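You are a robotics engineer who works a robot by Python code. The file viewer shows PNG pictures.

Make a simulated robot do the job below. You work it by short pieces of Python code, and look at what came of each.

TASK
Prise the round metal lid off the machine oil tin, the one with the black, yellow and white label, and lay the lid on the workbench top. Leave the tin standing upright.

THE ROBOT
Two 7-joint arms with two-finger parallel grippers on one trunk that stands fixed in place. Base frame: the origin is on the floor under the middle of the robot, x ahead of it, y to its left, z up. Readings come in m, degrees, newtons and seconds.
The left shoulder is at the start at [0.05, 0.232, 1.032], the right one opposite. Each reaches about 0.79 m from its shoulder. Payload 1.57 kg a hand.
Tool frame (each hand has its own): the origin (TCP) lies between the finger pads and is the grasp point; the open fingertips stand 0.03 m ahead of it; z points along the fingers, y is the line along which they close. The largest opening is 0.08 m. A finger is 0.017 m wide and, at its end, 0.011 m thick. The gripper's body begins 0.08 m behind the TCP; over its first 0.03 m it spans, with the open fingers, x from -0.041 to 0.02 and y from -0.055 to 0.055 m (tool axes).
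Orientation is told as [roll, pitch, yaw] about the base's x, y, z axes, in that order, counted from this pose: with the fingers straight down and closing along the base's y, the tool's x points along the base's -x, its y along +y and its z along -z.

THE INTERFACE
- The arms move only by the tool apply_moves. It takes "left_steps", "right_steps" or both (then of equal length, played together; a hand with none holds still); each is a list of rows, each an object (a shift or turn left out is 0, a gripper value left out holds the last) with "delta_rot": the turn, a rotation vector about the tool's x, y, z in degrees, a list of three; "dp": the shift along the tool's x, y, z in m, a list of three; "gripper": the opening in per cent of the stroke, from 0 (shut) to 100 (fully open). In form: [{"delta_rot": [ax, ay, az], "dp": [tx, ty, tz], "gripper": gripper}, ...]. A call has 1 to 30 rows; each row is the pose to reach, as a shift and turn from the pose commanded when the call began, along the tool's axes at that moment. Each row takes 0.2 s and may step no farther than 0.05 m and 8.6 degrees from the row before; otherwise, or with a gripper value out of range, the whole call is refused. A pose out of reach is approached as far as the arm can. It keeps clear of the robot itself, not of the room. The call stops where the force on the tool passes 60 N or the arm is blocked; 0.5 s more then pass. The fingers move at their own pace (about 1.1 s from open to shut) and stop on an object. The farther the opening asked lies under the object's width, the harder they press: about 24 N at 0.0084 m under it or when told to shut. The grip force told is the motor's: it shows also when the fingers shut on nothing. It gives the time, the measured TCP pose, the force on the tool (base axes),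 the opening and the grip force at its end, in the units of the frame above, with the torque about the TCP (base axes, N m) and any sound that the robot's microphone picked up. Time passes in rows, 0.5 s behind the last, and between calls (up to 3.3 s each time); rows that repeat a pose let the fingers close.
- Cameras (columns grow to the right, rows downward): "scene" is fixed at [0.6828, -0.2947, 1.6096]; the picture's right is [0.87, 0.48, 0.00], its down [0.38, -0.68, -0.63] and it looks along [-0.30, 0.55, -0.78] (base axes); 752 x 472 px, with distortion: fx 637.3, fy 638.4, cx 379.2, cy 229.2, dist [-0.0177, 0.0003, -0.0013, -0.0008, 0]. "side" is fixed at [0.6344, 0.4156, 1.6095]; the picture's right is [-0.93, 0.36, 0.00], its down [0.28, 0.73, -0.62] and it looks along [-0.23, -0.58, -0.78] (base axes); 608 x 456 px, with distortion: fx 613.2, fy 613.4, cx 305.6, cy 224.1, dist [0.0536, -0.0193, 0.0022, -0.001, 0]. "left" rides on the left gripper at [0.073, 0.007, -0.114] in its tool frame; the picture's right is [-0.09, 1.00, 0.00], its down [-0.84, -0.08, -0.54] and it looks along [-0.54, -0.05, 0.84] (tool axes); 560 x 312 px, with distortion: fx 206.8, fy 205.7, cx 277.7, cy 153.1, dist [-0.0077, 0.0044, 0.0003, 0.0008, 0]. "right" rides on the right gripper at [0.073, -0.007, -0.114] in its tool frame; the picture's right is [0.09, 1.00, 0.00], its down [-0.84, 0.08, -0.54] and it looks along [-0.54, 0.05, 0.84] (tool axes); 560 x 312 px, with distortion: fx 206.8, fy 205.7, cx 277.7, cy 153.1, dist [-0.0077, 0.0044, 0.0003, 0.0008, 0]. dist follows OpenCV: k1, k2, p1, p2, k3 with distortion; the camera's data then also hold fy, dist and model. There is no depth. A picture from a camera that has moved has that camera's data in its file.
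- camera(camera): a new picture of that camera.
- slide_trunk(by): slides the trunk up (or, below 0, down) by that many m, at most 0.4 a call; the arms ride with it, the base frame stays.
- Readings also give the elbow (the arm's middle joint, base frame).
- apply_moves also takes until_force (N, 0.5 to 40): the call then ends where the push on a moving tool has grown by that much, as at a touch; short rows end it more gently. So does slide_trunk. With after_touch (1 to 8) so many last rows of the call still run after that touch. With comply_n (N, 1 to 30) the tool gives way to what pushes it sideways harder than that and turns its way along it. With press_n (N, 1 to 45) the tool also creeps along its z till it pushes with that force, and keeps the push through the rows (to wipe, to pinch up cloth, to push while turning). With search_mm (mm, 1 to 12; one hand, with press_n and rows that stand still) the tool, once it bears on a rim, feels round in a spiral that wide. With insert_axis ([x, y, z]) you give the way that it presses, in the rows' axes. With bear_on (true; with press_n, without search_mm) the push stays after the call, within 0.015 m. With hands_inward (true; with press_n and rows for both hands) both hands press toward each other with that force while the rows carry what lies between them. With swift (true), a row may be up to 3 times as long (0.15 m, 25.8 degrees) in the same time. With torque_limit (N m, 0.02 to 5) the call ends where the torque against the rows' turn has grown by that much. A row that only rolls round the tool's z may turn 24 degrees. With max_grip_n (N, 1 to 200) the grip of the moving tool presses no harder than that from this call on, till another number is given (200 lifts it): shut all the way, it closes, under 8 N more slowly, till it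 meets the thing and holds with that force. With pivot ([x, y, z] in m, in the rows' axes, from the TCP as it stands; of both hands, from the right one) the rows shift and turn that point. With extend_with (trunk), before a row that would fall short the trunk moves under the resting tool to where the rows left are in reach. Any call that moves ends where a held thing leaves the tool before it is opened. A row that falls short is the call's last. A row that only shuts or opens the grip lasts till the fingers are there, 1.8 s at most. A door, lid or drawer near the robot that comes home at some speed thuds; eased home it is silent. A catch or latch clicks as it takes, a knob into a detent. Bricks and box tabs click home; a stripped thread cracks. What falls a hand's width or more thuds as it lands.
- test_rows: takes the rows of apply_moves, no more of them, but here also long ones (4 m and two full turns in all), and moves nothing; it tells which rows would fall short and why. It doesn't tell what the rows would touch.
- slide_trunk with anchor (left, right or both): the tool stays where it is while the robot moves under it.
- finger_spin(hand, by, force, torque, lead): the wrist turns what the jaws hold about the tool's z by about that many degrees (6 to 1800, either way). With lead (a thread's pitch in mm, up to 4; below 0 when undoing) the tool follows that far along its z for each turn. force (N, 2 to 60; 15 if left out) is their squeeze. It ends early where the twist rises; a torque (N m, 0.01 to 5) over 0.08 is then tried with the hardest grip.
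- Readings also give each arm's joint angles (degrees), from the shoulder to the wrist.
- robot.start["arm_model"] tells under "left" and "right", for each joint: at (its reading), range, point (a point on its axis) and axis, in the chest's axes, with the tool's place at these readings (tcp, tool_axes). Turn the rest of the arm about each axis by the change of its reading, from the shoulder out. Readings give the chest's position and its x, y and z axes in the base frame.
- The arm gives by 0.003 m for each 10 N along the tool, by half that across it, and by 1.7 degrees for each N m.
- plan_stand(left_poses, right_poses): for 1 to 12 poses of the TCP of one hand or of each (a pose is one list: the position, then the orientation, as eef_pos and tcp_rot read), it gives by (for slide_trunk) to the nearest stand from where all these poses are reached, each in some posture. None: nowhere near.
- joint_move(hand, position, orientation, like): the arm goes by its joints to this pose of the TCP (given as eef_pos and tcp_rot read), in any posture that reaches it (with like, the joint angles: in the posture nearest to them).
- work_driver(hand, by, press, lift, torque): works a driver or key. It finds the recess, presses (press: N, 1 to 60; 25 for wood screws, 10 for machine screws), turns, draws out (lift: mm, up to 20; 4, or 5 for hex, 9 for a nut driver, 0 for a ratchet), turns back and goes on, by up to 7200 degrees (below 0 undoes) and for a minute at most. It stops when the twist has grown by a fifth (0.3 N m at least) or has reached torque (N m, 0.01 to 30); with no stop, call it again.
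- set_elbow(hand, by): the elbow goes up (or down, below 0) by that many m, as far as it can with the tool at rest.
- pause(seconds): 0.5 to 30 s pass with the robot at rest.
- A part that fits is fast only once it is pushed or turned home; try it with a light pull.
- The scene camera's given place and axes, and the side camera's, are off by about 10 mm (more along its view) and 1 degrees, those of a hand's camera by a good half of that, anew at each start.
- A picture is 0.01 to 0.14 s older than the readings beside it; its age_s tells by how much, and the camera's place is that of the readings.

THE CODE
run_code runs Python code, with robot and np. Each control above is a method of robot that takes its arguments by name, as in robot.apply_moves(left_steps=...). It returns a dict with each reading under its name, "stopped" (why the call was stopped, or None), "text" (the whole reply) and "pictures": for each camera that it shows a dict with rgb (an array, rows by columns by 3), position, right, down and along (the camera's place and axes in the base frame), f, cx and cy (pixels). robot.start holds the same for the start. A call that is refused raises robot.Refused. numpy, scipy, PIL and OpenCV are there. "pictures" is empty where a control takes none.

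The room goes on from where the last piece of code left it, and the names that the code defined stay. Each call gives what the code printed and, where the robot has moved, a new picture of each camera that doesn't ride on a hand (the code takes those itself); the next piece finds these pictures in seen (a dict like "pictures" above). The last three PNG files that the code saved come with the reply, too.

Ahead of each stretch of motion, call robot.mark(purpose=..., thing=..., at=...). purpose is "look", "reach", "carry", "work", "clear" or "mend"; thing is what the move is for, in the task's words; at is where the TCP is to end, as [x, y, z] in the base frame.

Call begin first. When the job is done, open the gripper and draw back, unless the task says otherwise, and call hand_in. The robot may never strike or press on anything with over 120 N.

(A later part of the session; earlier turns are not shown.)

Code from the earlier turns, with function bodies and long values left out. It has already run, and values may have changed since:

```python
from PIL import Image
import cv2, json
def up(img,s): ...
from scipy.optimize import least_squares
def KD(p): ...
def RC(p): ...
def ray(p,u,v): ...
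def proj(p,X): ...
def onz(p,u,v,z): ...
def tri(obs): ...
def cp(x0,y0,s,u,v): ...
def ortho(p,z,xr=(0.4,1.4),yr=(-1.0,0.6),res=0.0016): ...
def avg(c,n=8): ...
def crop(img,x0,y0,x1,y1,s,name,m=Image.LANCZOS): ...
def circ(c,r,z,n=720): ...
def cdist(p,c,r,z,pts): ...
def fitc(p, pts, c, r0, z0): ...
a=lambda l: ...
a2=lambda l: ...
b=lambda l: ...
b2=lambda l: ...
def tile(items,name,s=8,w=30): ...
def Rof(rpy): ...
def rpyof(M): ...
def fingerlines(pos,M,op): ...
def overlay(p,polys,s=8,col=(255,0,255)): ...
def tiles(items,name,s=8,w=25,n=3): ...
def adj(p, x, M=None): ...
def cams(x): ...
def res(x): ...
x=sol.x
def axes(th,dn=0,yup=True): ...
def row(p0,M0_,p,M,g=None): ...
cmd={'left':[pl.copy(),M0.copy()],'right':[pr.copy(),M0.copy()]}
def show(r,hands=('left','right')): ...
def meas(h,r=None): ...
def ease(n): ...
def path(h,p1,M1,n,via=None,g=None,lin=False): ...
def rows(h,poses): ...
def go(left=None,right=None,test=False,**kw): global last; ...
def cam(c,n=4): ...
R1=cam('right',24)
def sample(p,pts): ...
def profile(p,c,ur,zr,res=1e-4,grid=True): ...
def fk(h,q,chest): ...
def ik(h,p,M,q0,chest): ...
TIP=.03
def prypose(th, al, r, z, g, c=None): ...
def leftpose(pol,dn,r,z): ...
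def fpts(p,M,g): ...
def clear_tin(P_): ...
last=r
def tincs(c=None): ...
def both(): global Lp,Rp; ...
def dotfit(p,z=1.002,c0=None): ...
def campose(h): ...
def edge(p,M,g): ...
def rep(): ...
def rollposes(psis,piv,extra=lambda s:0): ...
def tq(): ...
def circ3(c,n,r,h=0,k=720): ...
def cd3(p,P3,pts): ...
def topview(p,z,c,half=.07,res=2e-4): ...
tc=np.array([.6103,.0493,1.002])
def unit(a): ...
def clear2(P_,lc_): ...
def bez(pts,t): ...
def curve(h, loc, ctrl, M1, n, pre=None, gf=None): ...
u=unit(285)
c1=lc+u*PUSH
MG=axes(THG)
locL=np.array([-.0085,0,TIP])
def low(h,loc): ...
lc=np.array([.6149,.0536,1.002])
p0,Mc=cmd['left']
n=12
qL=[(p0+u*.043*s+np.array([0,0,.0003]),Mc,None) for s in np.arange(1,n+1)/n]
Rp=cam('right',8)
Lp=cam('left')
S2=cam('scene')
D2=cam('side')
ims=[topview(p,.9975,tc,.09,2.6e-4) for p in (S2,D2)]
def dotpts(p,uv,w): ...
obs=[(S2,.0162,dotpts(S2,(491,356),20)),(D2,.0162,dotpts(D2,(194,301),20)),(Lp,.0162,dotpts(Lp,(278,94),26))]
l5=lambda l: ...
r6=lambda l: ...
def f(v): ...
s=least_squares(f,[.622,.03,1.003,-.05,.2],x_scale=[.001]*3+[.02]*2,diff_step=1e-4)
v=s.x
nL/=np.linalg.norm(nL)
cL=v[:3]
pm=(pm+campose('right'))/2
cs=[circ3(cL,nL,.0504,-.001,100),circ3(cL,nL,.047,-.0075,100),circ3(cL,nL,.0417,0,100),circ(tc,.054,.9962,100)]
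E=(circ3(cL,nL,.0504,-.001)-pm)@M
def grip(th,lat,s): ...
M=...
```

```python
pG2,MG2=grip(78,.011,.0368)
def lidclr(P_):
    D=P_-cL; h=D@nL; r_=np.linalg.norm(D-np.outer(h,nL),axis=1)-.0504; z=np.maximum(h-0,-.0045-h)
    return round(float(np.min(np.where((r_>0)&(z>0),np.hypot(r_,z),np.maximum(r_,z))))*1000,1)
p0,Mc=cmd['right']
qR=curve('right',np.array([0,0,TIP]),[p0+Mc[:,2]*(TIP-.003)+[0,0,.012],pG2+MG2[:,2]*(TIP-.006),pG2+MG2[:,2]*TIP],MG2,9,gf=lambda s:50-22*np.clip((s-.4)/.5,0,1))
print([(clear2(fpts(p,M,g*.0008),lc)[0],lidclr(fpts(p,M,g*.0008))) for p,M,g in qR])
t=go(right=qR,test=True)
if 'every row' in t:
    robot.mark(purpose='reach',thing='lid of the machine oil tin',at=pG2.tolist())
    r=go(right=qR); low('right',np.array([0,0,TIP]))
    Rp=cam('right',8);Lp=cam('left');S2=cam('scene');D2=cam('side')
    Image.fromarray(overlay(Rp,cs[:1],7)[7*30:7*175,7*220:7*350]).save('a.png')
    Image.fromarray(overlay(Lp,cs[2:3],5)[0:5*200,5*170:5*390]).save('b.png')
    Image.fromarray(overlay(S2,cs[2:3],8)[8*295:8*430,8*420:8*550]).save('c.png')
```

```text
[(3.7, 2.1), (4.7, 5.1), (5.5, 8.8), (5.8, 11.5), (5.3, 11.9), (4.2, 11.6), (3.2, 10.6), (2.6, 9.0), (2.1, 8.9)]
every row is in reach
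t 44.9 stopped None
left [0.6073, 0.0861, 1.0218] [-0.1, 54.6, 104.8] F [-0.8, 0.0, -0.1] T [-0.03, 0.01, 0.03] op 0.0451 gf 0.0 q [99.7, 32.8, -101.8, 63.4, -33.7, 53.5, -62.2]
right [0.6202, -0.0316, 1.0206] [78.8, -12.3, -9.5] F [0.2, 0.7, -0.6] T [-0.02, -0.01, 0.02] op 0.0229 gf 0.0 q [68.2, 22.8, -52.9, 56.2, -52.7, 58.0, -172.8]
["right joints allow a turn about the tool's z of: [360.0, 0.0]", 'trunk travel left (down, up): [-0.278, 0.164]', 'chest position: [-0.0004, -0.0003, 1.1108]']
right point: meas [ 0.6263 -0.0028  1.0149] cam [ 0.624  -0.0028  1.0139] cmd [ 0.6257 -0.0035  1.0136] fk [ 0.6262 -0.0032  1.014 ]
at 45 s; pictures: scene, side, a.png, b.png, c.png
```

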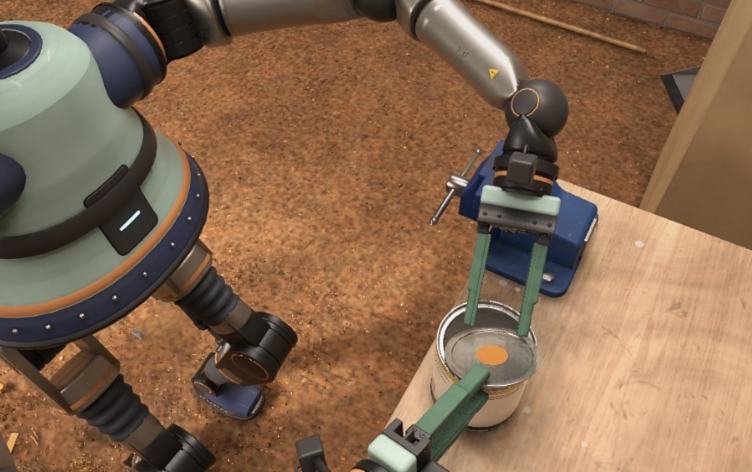

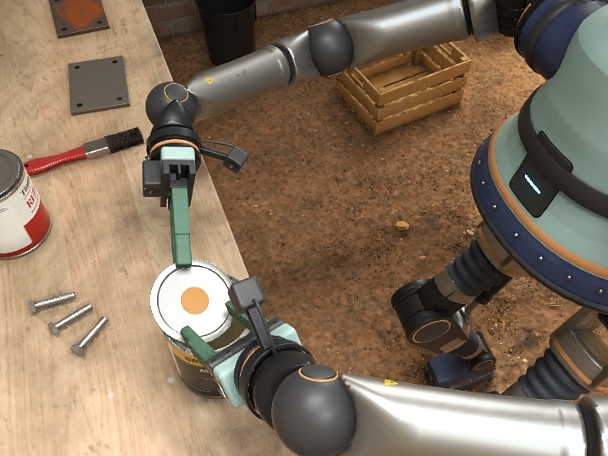

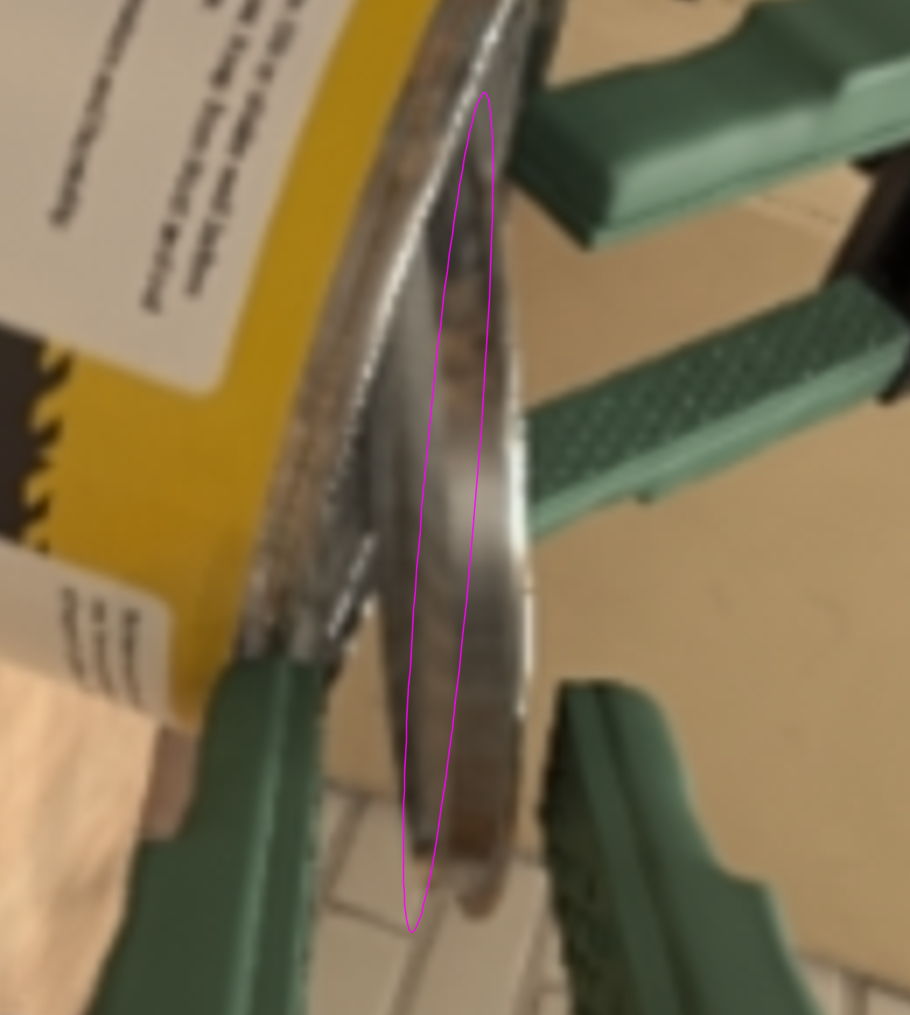

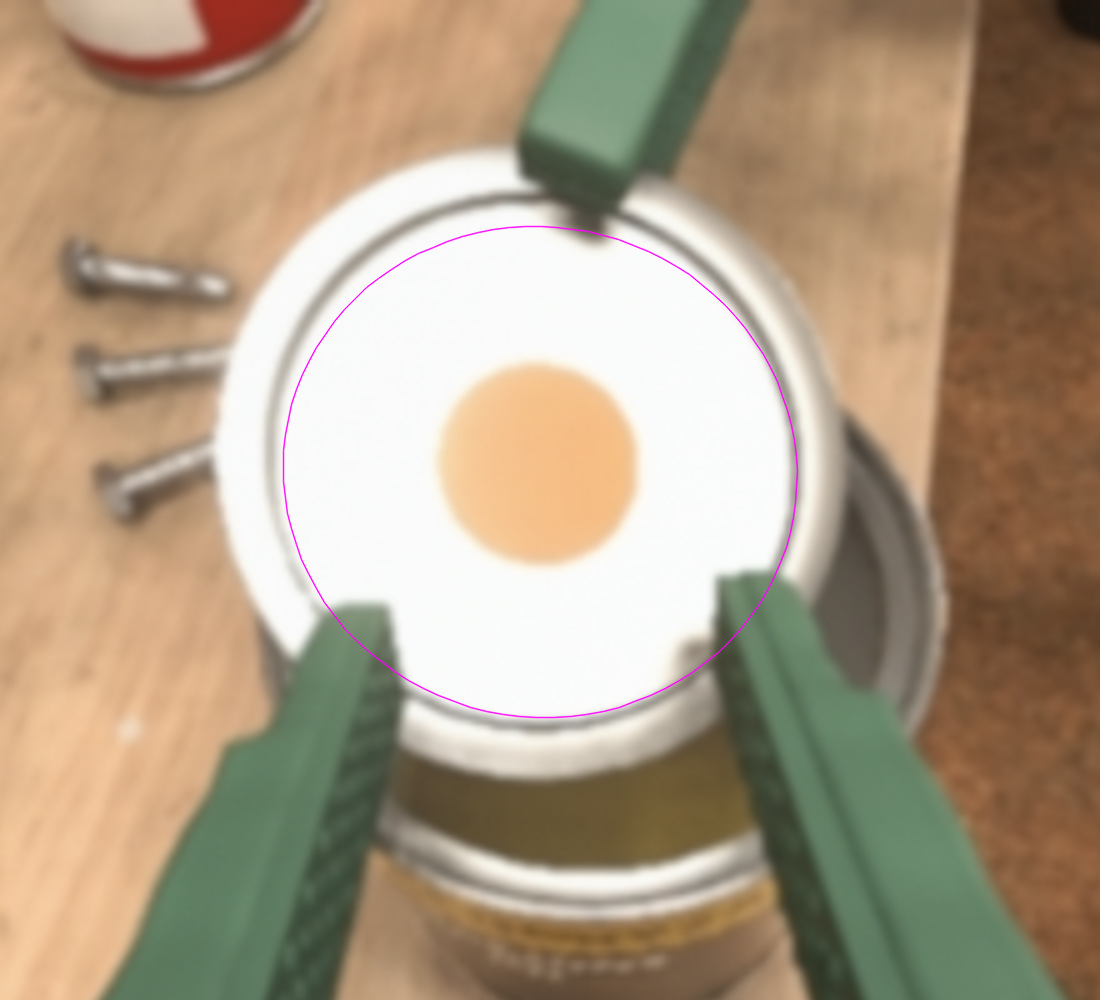

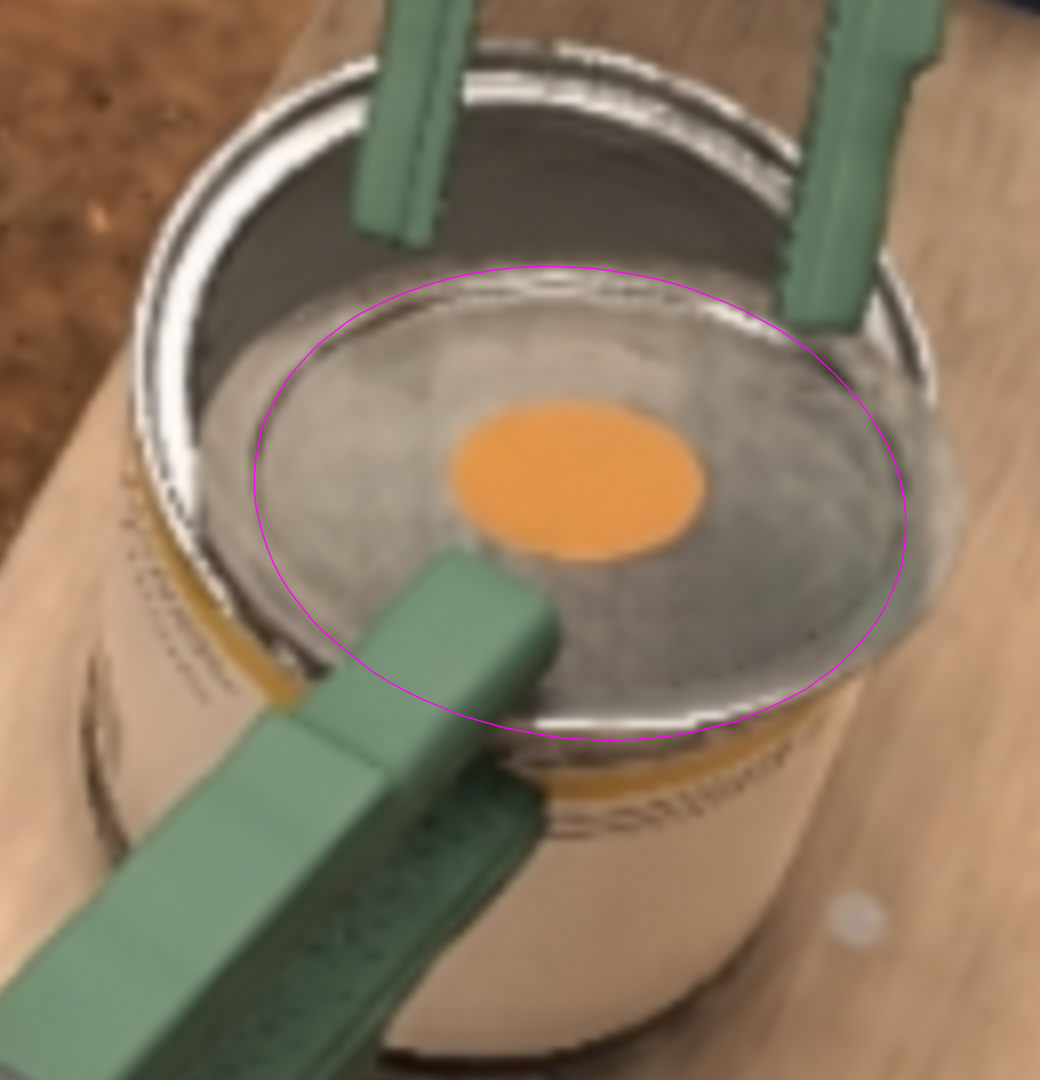

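```python
obs=[(S2,.0162,dotpts(S2,(492,355),20)),(D2,.0162,dotpts(D2,(195,300),20)),(Lp,.0162,dotpts(Lp,(278,92),26))]
obs.append((Lp,.0417,l5([(500,196),(270,450),(800,470),(540,726),(340,275),(720,285),(660,698)])))
r7=lambda l:[cp(220,30,7,*q) for q in l]
def f(v):
    n=[v[3],v[4],1]; return np.concatenate([cd3(p,circ3(v[:3],n,r_),pts)*(1 if p is not Lp else .4) for p,r_,pts in obs]+[cd3(Rp,circ3(v[:3],n,.050,-.0005),r7([(500,260),(525,480),(528,680),(510,860),(480,917)]))*.7])
s=least_squares(f,[.622,.034,1.008,-.25,.35],x_scale=[.001]*3+[.02]*2,diff_step=1e-4); v=s.x; nL2=np.array([v[3],v[4],1]);nL2/=np.linalg.norm(nL2); cL2=v[:3]
print(v,np.sqrt(np.mean(s.fun**2)),'tilt',np.degrees(np.arccos(nL2[2])),'low side at',np.degrees(np.arctan2(nL2[1],nL2[0])))
pm,M=cmd['right']
E=(circ3(cL2,nL2,.0504,-.001)-pm)@M
for xx in(-.0085,0,.0085):
    k=np.argmin(np.abs(E[:,0]-xx)+(E[:,2]>.06)); print('lid edge in right tool frame',E[k])
print('lid centre in tool',(cL2-pm)@M,'normal',nL2@M)
pl_,Ml=meas('left')
for sg in(1,-1): print('left vertex over lid',(pl_+Ml@(locL+[0,sg*.0225,0])-cL2)@nL2,(pl_+Ml@(locL+[0,sg*.0225,0])-cL)@nL)
```

```text
[ 0.6216  0.0347  1.0082 -0.29    0.366 ] 0.3387095196783162 tilt 25.031479364324284 low side at 128.39737008120784
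lid edge in right tool frame [-0.0084  0.0097  0.0208]
lid edge in right tool frame [-0.0001  0.009   0.018 ]
lid edge in right tool frame [0.0085 0.0082 0.0167]
lid centre in tool [0.0113 0.0042 0.0669] normal [0.1143 0.9892 0.0915]
left vertex over lid 0.007333873957094044 0.0032262883844709125
left vertex over lid -0.0002220035614155605 -0.001631905858566131
at 45 s; pictures: none, as the robot has not moved
```

```python
p0,Mc=cmd['right']
robot.mark(purpose='reach',thing='lid of the machine oil tin',at=p0.tolist())
r=go(right=[(p0,Mc,0)])
if .001<r['right_opening']<.012:
    p0,Mc=cmd['left']; p1=p0-u*.075+np.array([-.02,0,.085])
    robot.mark(purpose='clear',thing='machine oil tin',at=p1.tolist())
    r=go(left=path('left',p1,Mc,8,via=p0-u*.015+np.array([0,0,.05]),g=100))
Rp=cam('right',8);Lp=cam('left');S2=cam('scene');D2=cam('side')
Image.fromarray(overlay(Rp,cs[:1],7)[7*30:7*175,7*220:7*350]).save('a.png')
Image.fromarray(overlay(D2,cs[2:3],8)[8*245:8*375,8*140:8*270]).save('b.png')
Image.fromarray(overlay(S2,cs[2:3],8)[8*295:8*430,8*420:8*550]).save('c.png')
```

```text
t 46.4 stopped None
left [0.6073, 0.0862, 1.0215] [-0.2, 54.6, 104.9] F [-0.3, -0.1, 0.8] T [-0.06, -0.03, -0.01] op 0.0451 gf 0.0 q [99.7, 32.8, -101.8, 63.5, -33.7, 53.4, -62.2]
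right [0.6198, -0.0318, 1.019] [78.3, -12.4, -9.6] F [0.9, -1.0, 0.3] T [-0.16, 0.01, -0.02] op 0.0025 gf 24.3 q [68.3, 23.0, -53.2, 56.5, -52.9, 57.9, -172.6]
["right joints allow a turn about the tool's z of: [360.0, 0.0]", 'trunk travel left (down, up): [-0.278, 0.164]', 'chest position: [-0.0004, -0.0003, 1.1108]']
t 48.4 stopped None
left [0.5688, 0.1594, 1.107] [-0.2, 54.6, 104.9] F [-0.2, -0.2, 1.1] T [0.0, -0.05, -0.04] op 0.0801 gf 0.0 q [110.9, 44.6, -102.1, 70.2, -32.9, 63.7, -58.0]
right [0.6192, -0.0322, 1.0198] [78.8, -12.3, -9.6] F [-0.3, 0.8, -0.2] T [0.0, 0.02, -0.03] op 0.0025 gf 24.1 q [68.2, 22.9, -53.0, 56.5, -52.7, 57.9, -172.7]
["left joints allow a turn about the tool's z of: [120.0, -250.0]", 'trunk travel left (down, up): [-0.278, 0.164]', 'chest position: [0.0008, -0.0, 1.1094]']
at 48 s; pictures: scene, side, a.png, b.png, c.png
```

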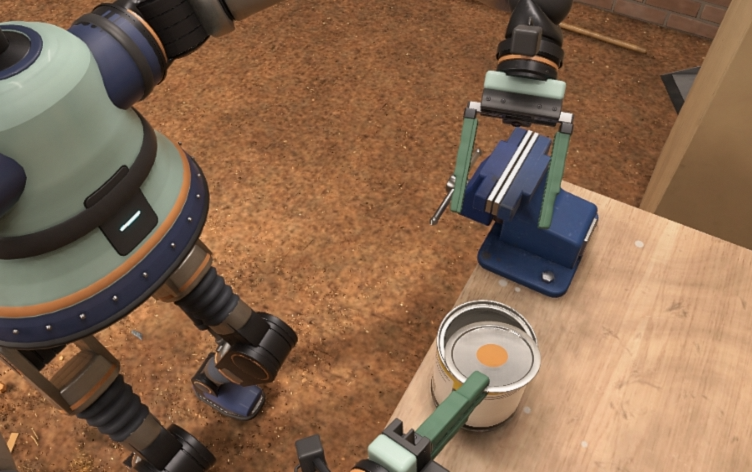

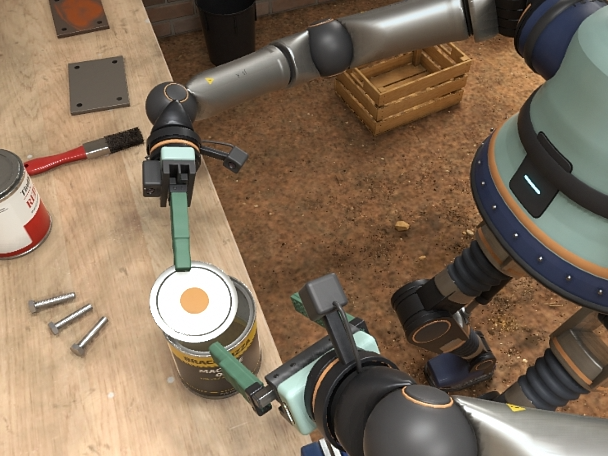

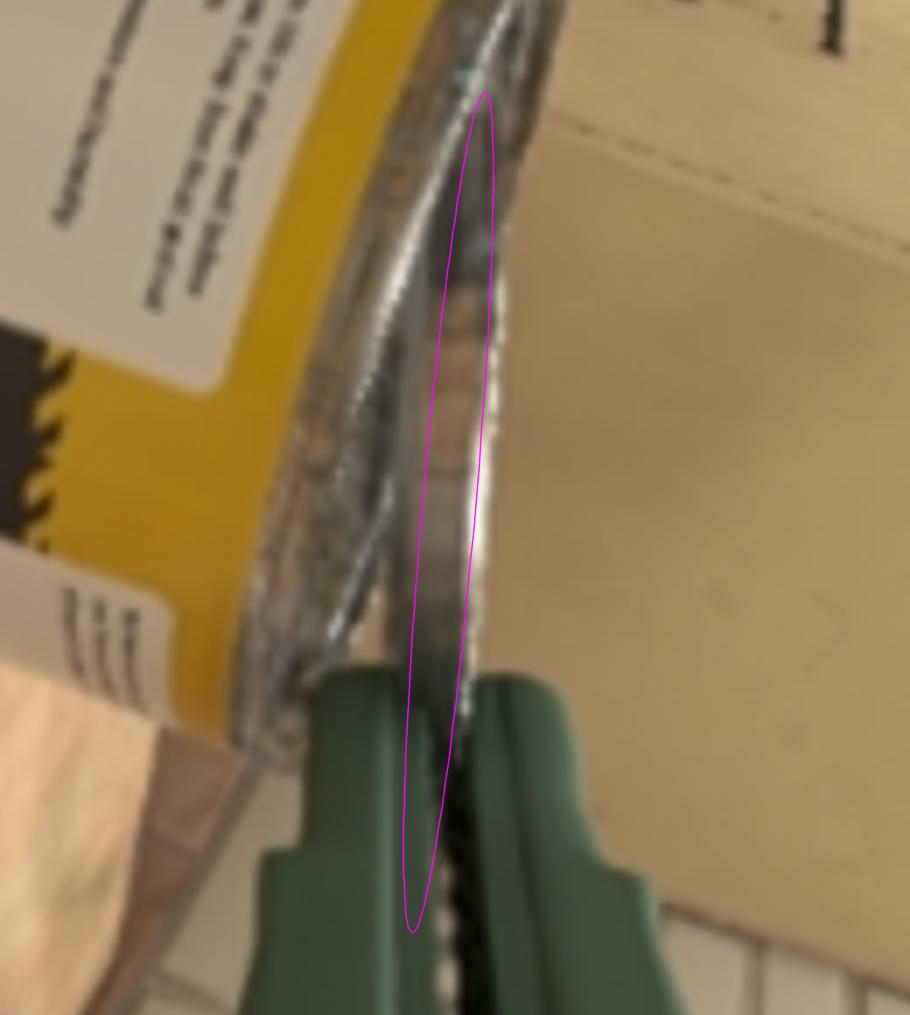

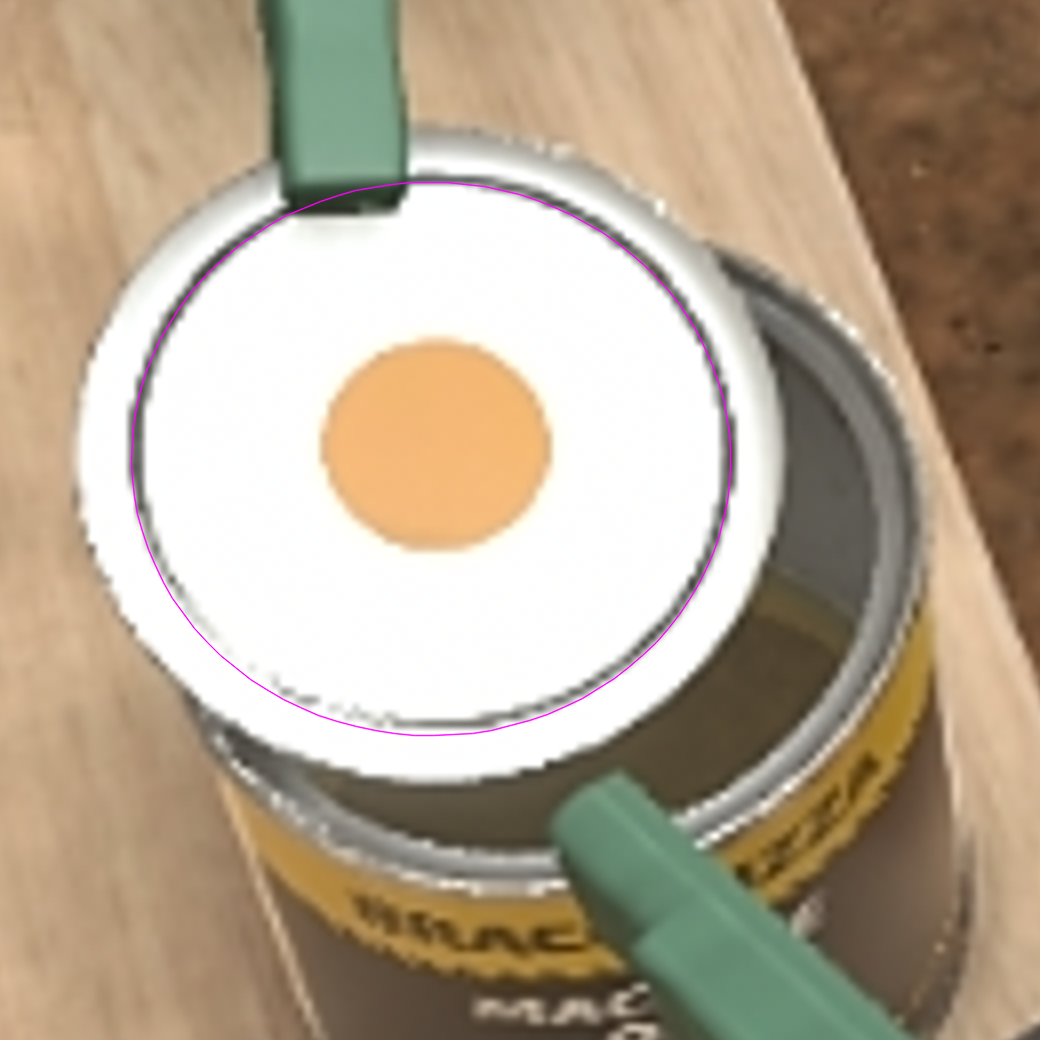

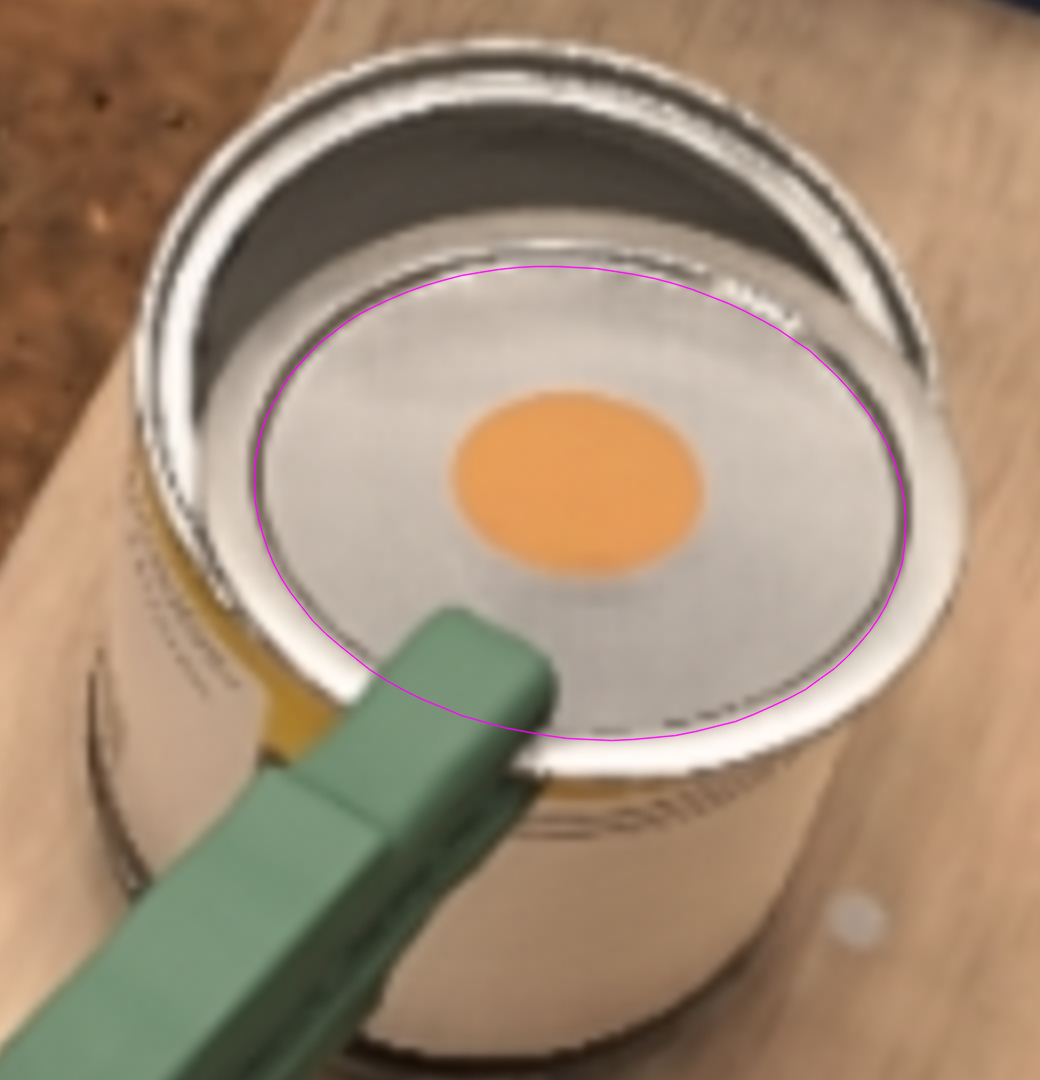

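```python
ZB=.8836
def edgex(p,ys,z=ZB):
    out=[]
    for y in ys:
        xs=np.arange(.515,.56,.0002); X,Y=np.meshgrid(xs,y+np.linspace(-.008,.008,17))
        im=sample(p,np.stack([X,Y,np.full_like(X,z)],-1)).astype(float).mean(0)[:,2]
        g=np.gradient(cv2.GaussianBlur(im[None],(0,0),3)[0]); out.append(round(float(xs[np.argmax(g)]),4))
    return out
print('side',edgex(cams(x)['D'],[.15,.1,-.1,-.15,-.2,-.3,-.4]))
print('scene',edgex(cams(x)['S'],[.16,.13,0,-.02,-.04]))
print('right0',edgex(cams(x)['R'],[.15,-.05,-.1,-.15,-.3,-.4]))
print('R1',edgex(R1,[.03,.0,-.02]))
locC=np.array([.011,0,.0668])
for thl in (20,30):
    Ml=axes(thl); pd=np.array([.538-.003-.0085*np.sin(np.radians(thl)),-.135,ZB+.003])-Ml[:,2]*TIP
    p0,Mc=cmd['right']
    q=curve('right',locC,[p0+Mc@locC+[0,-.01,.06],p0+Mc@locC+[-.02,-.16,.05],pd+Ml@locC+[0,-.01,.10],pd+Ml@locC+[0,0,.012]],Ml,20)
    go(right=q+[(pd,Ml,None),(pd+Ml[:,2]*.04+[0,0,.01],Ml,None)],test=True)
    print([clear2(circ3(p+M@locC,M[:,1],.051,-.006,60),lc)[0] for p,M,g in q], pd+Ml@locC)
```

```text
side [0.5382, 0.5382, 0.5386, 0.5388, 0.5386, 0.5388, 0.539]
scene [0.538, 0.5386, 0.538, 0.538, 0.5378]
right0 [0.5354, 0.5362, 0.5364, 0.5366, 0.5366, 0.5376]
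R1 [0.5298, 0.5298, 0.53]
every row is in reach
[-11.8, -6.9, 0.2, 8.2, 15.8, 22.0, 25.6, 26.0, 24.2, 28.6, 39.1, 50.3, 58.5, 63.4, 65.5, 65.8, 65.2, 64.2, 63.5, 63.2] [ 0.5629 -0.1121  0.8866]
every row is in reach
[-11.8, -6.9, 0.2, 8.2, 15.9, 22.0, 25.7, 26.1, 24.2, 27.7, 37.3, 48.1, 56.1, 60.6, 62.6, 62.8, 62.2, 61.2, 60.5, 60.2] [ 0.5571 -0.1071  0.8866]
at 48 s; pictures: scene, side
```

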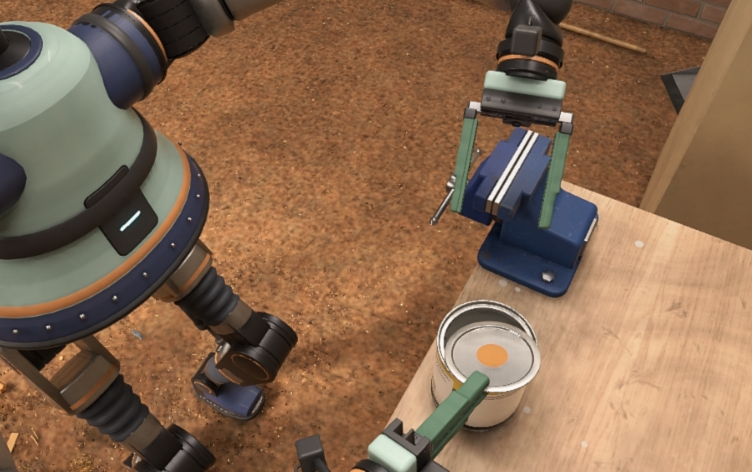

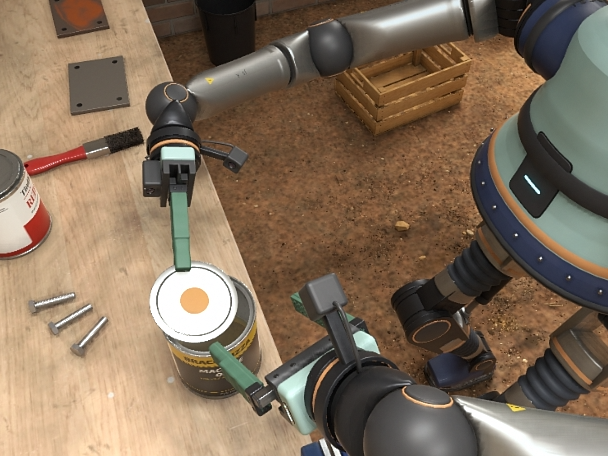

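```python
for thl in (12,20):
    Ml=axes(thl); pd=np.array([.538-.0035-.0085*np.sin(np.radians(thl)),-.135,ZB+.003])-Ml[:,2]*TIP
    p0,Mc=cmd['right']
    q=[(p0+np.array([0,0,h_]),Mc,None) for h_ in (.003,.009,.017)]; pa=q[-1][0]
    q+=curve('right',locC,[pa+Mc@locC+[0,-.02,.04],pa+Mc@locC+[-.02,-.16,.03],pd+Ml@locC+[0,-.01,.09],pd+Ml@locC+[0,0,.014]],Ml,19,pre=(pa,Mc))
    t=go(right=q+[(pd,Ml,None),(pd+Ml[:,2]*.05+[0,0,.012],Ml,None)],test=True)
    if 'every row' in t: break
print(thl,[clear2(circ3(p+M@locC,M[:,1],.051,-.006,60),lc)[0] for p,M,g in q], pd+Ml@locC)
robot.mark(purpose='carry',thing='lid of the machine oil tin',at=pd.tolist())
r=go(right=q); low('right',np.array([0,0,TIP]))
Rp=cam('right',8);S2=cam('scene');D2=cam('side')
up(Rp['rgb'],2).save('a.png'); crop(D2['rgb'],130,170,280,330,7,'b.png')
```

```text
every row is in reach
12 [-10.6, -4.6, 3.4, 4.7, 8.4, 13.5, 19.1, 23.9, 26.9, 27.2, 24.3, 25.7, 36.2, 49.2, 59.1, 65.3, 68.4, 69.3, 68.7, 67.8, 67.0, 66.6] [ 0.5664 -0.1166  0.8866]
t 53.3 stopped None
left [0.5691, 0.159, 1.1073] [-0.2, 54.6, 104.9] F [-0.5, 0.0, 0.0] T [-0.01, 0.05, -0.01] op 0.0801 gf 0.1 q [111.1, 44.4, -102.0, 70.0, -32.9, 63.9, -57.9]
right [0.5027, -0.1405, 0.9004] [90.1, 0.0, -78.0] F [0.6, -0.9, -0.4] T [-0.02, -0.01, 0.01] op 0.0025 gf 24.7 q [68.3, 47.6, -111.5, 119.5, -42.0, -71.8, -155.4]
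["right joints allow a turn about the tool's z of: [360.0, -40.0]", 'trunk travel left (down, up): [-0.278, 0.164]', 'chest position: [0.0009, 0.0003, 1.1091]']
right point: meas [ 0.532  -0.1343  0.9005] cam [ 0.531  -0.135   0.9016] cmd [ 0.5327 -0.135   0.9006] fk [ 0.533  -0.1347  0.9017]
at 53 s; pictures: scene, side, a.png, b.png
```

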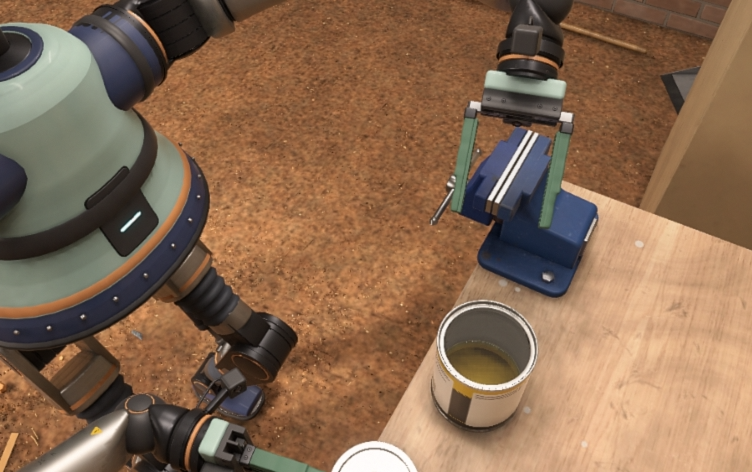

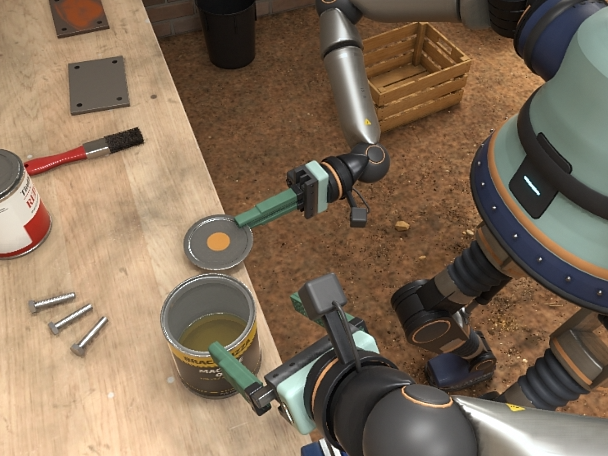

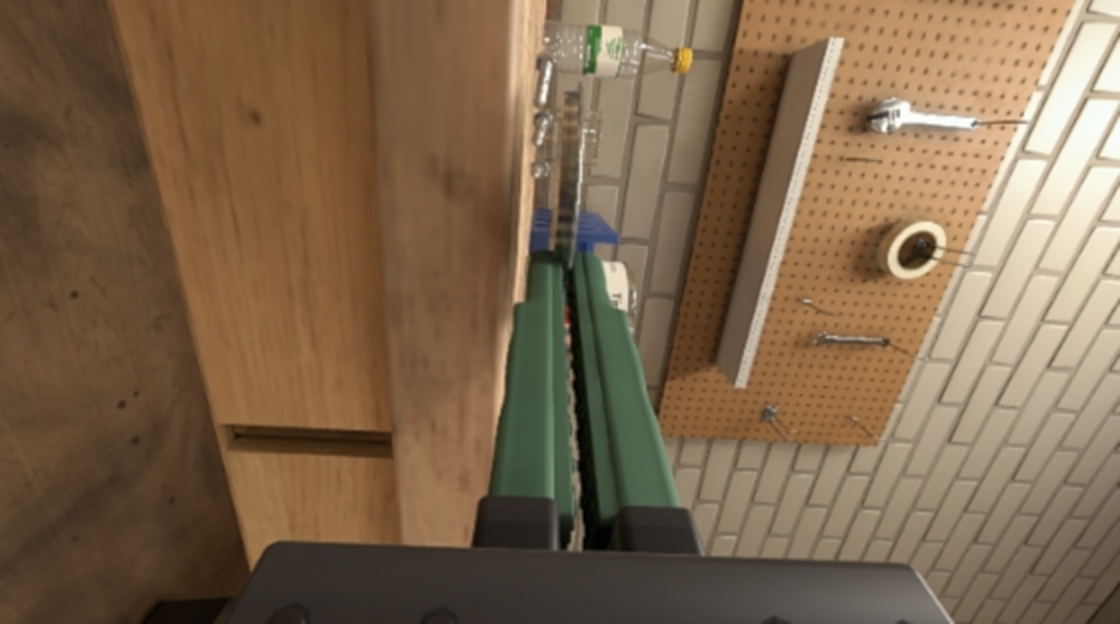

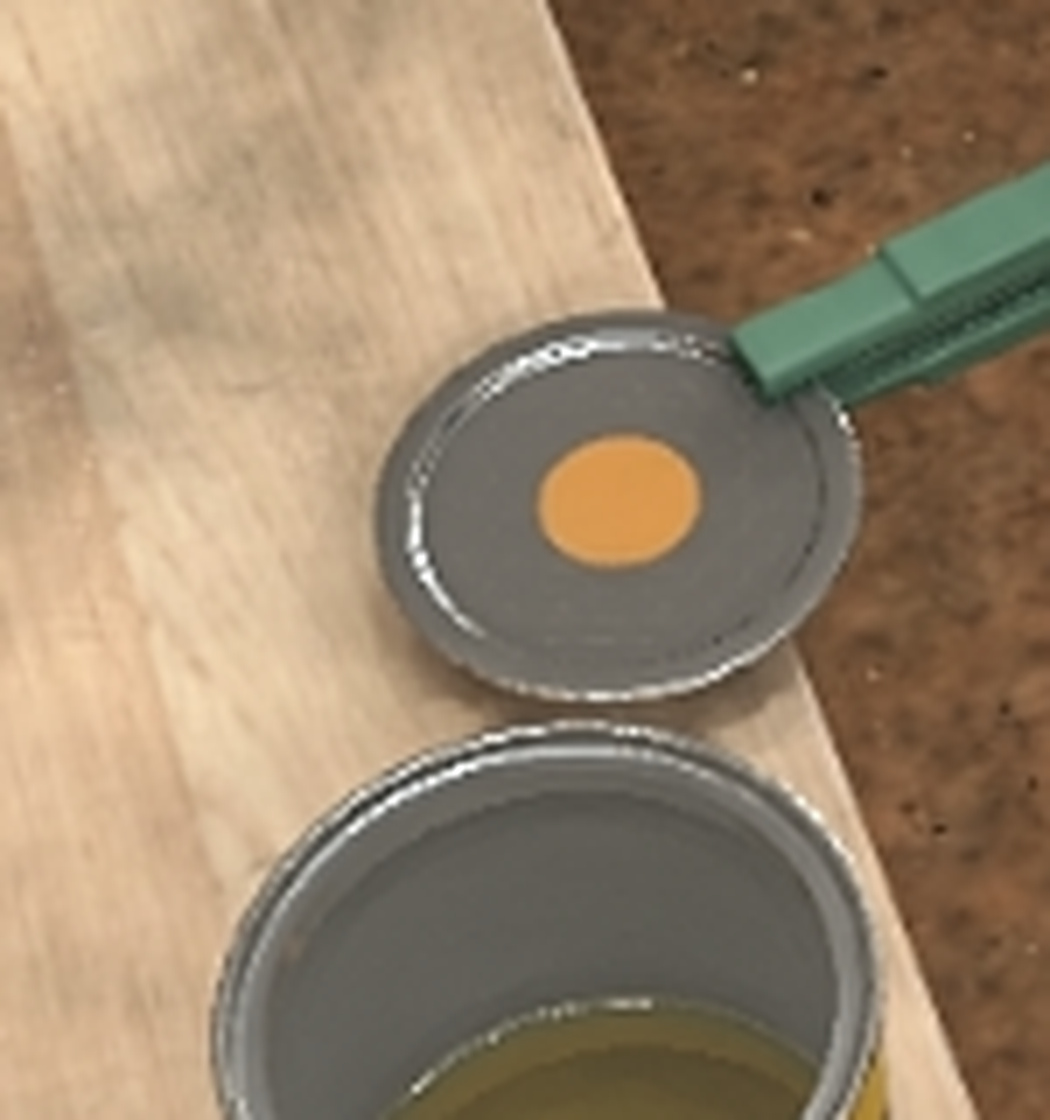

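```python
def facex(p,x0=.5382,yr=(-.16,-.03),zr=(.865,.915),res=1e-4):
    ys=np.arange(yr[1],yr[0],-res); zs=np.arange(zr[1],zr[0],-res); Y,Z=np.meshgrid(ys,zs)
    im=sample(p,np.stack([np.full_like(Y,x0),Y,Z],-1)).copy()
    for z in np.arange(zr[0],zr[1],.005):
        i=int(round((zr[1]-z)/res)); cv2.line(im,(0,i),(14,i),(255,0,0),1); cv2.putText(im,'%d'%round(z*1000),(16,i+4),0,.4,(255,0,0),1)
    return im
i0=facex(Rp); print(Rp['position'])
p0,Mc=cmd['right']
q=[(p0-np.array([0,0,h_]),Mc,None) for h_ in [.003,.006]+list(np.arange(.0075,.020,.0012))]
robot.mark(purpose='carry',thing='lid of the machine oil tin',at=pd.tolist())
r=go(right=q,until_force=3); low('right',np.array([0,0,TIP]))
Rp=cam('right',8);D2=cam('side')
Image.fromarray(np.vstack([i0,facex(Rp)])).save('a.png'); crop(D2['rgb'],150,190,270,300,8,'b.png')
```

```text
[ 0.3785 -0.0928  0.8905]
t 56.2 stopped None
left [0.5691, 0.1589, 1.1074] [-0.2, 54.6, 104.9] F [0.7, -0.7, 0.2] T [0.01, -0.02, -0.04] op 0.0801 gf 0.0 q [111.1, 44.4, -102.0, 70.0, -32.9, 63.9, -57.9]
right [0.5042, -0.1402, 0.8817] [90.1, 0.1, -78.1] F [-0.8, 0.3, -0.1] T [0.0, -0.01, -0.02] op 0.0025 gf 24.6 q [66.0, 46.3, -112.1, 116.3, -44.8, -71.7, -153.1]
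["right joints allow a turn about the tool's z of: [360.0, -40.0]", 'trunk travel left (down, up): [-0.278, 0.164]', 'chest position: [0.0009, 0.0003, 1.1091]']
right point: meas [ 0.5336 -0.134   0.8818] cam [ 0.533  -0.1351  0.8827] cmd [ 0.5327 -0.135   0.8811] fk [ 0.5336 -0.1342  0.8825]
at 56 s; pictures: scene, side, a.png, b.png
```

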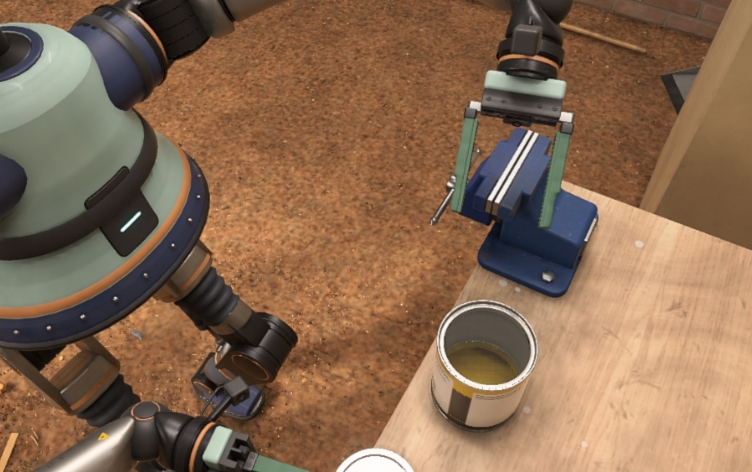

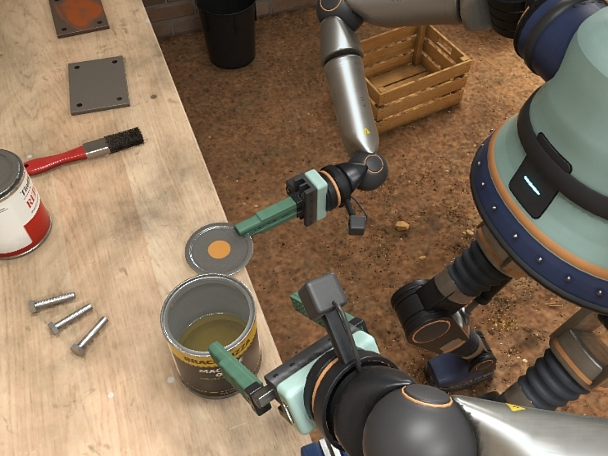

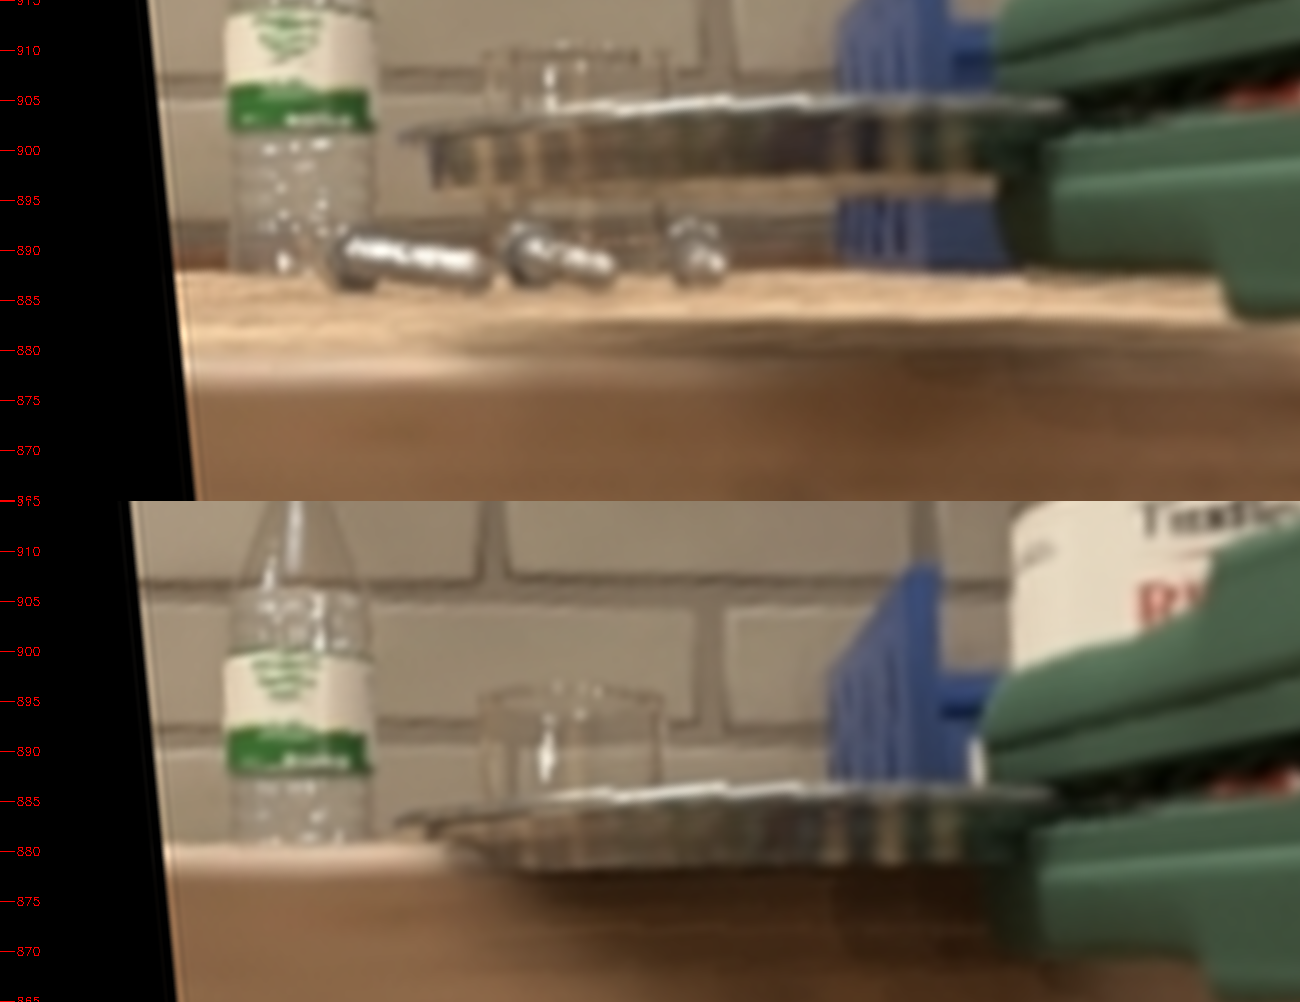

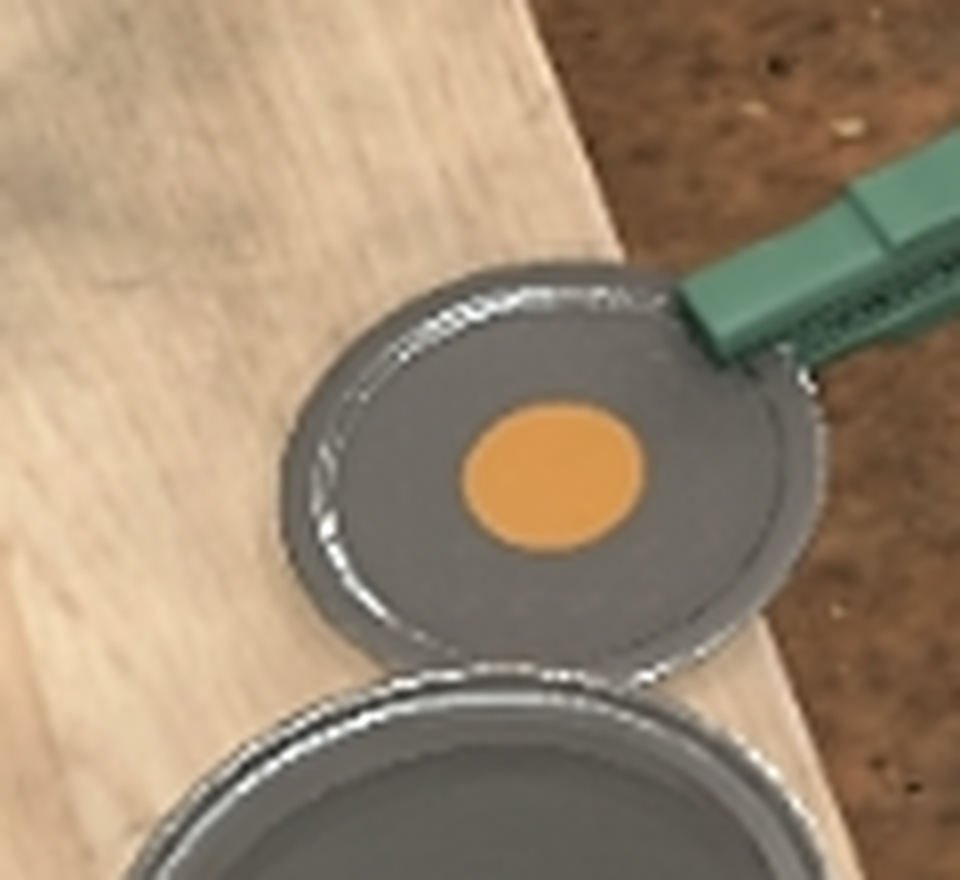

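```python
p0,Mc=cmd['right']; lb=p0+Mc@locC; print('lid',lb,dotfit(D2,.8845,lb))
robot.mark(purpose='clear',thing='lid of the machine oil tin',at=p0.tolist())
locU=np.array([0,.04,TIP]); dP=unit(12); MU=axes(12,25)
eS=np.r_[lb[:2],.8775]-dP*.061
e0=p0+Mc@locU
q=curve('right',locU,[e0-dP*.03,eS-dP*.006+[0,0,.025],eS],MU,9)
eE=eS+dP*.055; eE[2]=.8797
t=go(right=q+[(eE-MU@locU,MU,None)],test=True)
print('lower tip at the end',eE-MU[:,1]*.08)
if 'every row' in t:
    r=go(right=[(p0,Mc,100)])
    robot.mark(purpose='reach',thing='lid of the machine oil tin',at=q[-1][0].tolist())
    r=go(right=q); low('right',locU)
    Rp=cam('right',8);D2=cam('side'); print(dotfit(D2,.8845,lb))
    up(Rp['rgb'],2).save('a.png'); crop(D2['rgb'],150,190,270,300,8,'b.png')
```

```text
lid [ 0.5664 -0.1166  0.8811] [ 0.5648 -0.1173  0.0167]
every row is in reach
lower tip at the end [ 0.5275 -0.1249  0.8072]
t 57.6 stopped None
left [0.569, 0.1589, 1.1074] [-0.2, 54.6, 104.9] F [-0.5, -0.4, 0.4] T [0.0, 0.01, 0.02] op 0.0801 gf 0.0 q [111.1, 44.4, -102.0, 70.0, -32.9, 63.9, -57.9]
right [0.5042, -0.1401, 0.8817] [90.1, 0.1, -78.0] F [-0.8, -0.2, 0.0] T [0.0, 0.02, -0.01] op 0.0797 gf 0.1 q [66.0, 46.3, -112.1, 116.3, -44.7, -71.6, -153.0]
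["right joints allow a turn about the tool's z of: [360.0, -40.0]", 'trunk travel left (down, up): [-0.278, 0.164]', 'chest position: [0.0009, 0.0003, 1.1091]']
t 59.7 stopped None
left [0.5691, 0.1589, 1.1074] [-0.2, 54.6, 104.9] F [-0.2, -1.1, -1.1] T [-0.02, 0.01, 0.03] op 0.0801 gf 0.0 q [111.0, 44.5, -102.0, 70.0, -32.9, 63.8, -57.9]
right [0.4648, -0.1375, 0.8533] [64.9, 0.0, -77.8] F [-0.5, 0.2, 0.4] T [0.01, -0.03, 0.0] op 0.0797 gf 0.0 q [77.2, 48.0, -115.9, 128.5, -10.5, -69.3, -165.8]
["right joints allow a turn about the tool's z of: [350.0, -30.0]", 'trunk travel left (down, up): [-0.278, 0.164]', 'chest position: [0.0005, -0.0002, 1.1082]']
right point: meas [ 0.5079 -0.1282  0.8768] cam [ 0.5086 -0.128   0.8779] cmd [ 0.5068 -0.1293  0.8775] fk [ 0.508  -0.128   0.8763]
[ 0.565  -0.1168  0.0167]
at 60 s; pictures: scene, side, a.png, b.png
```

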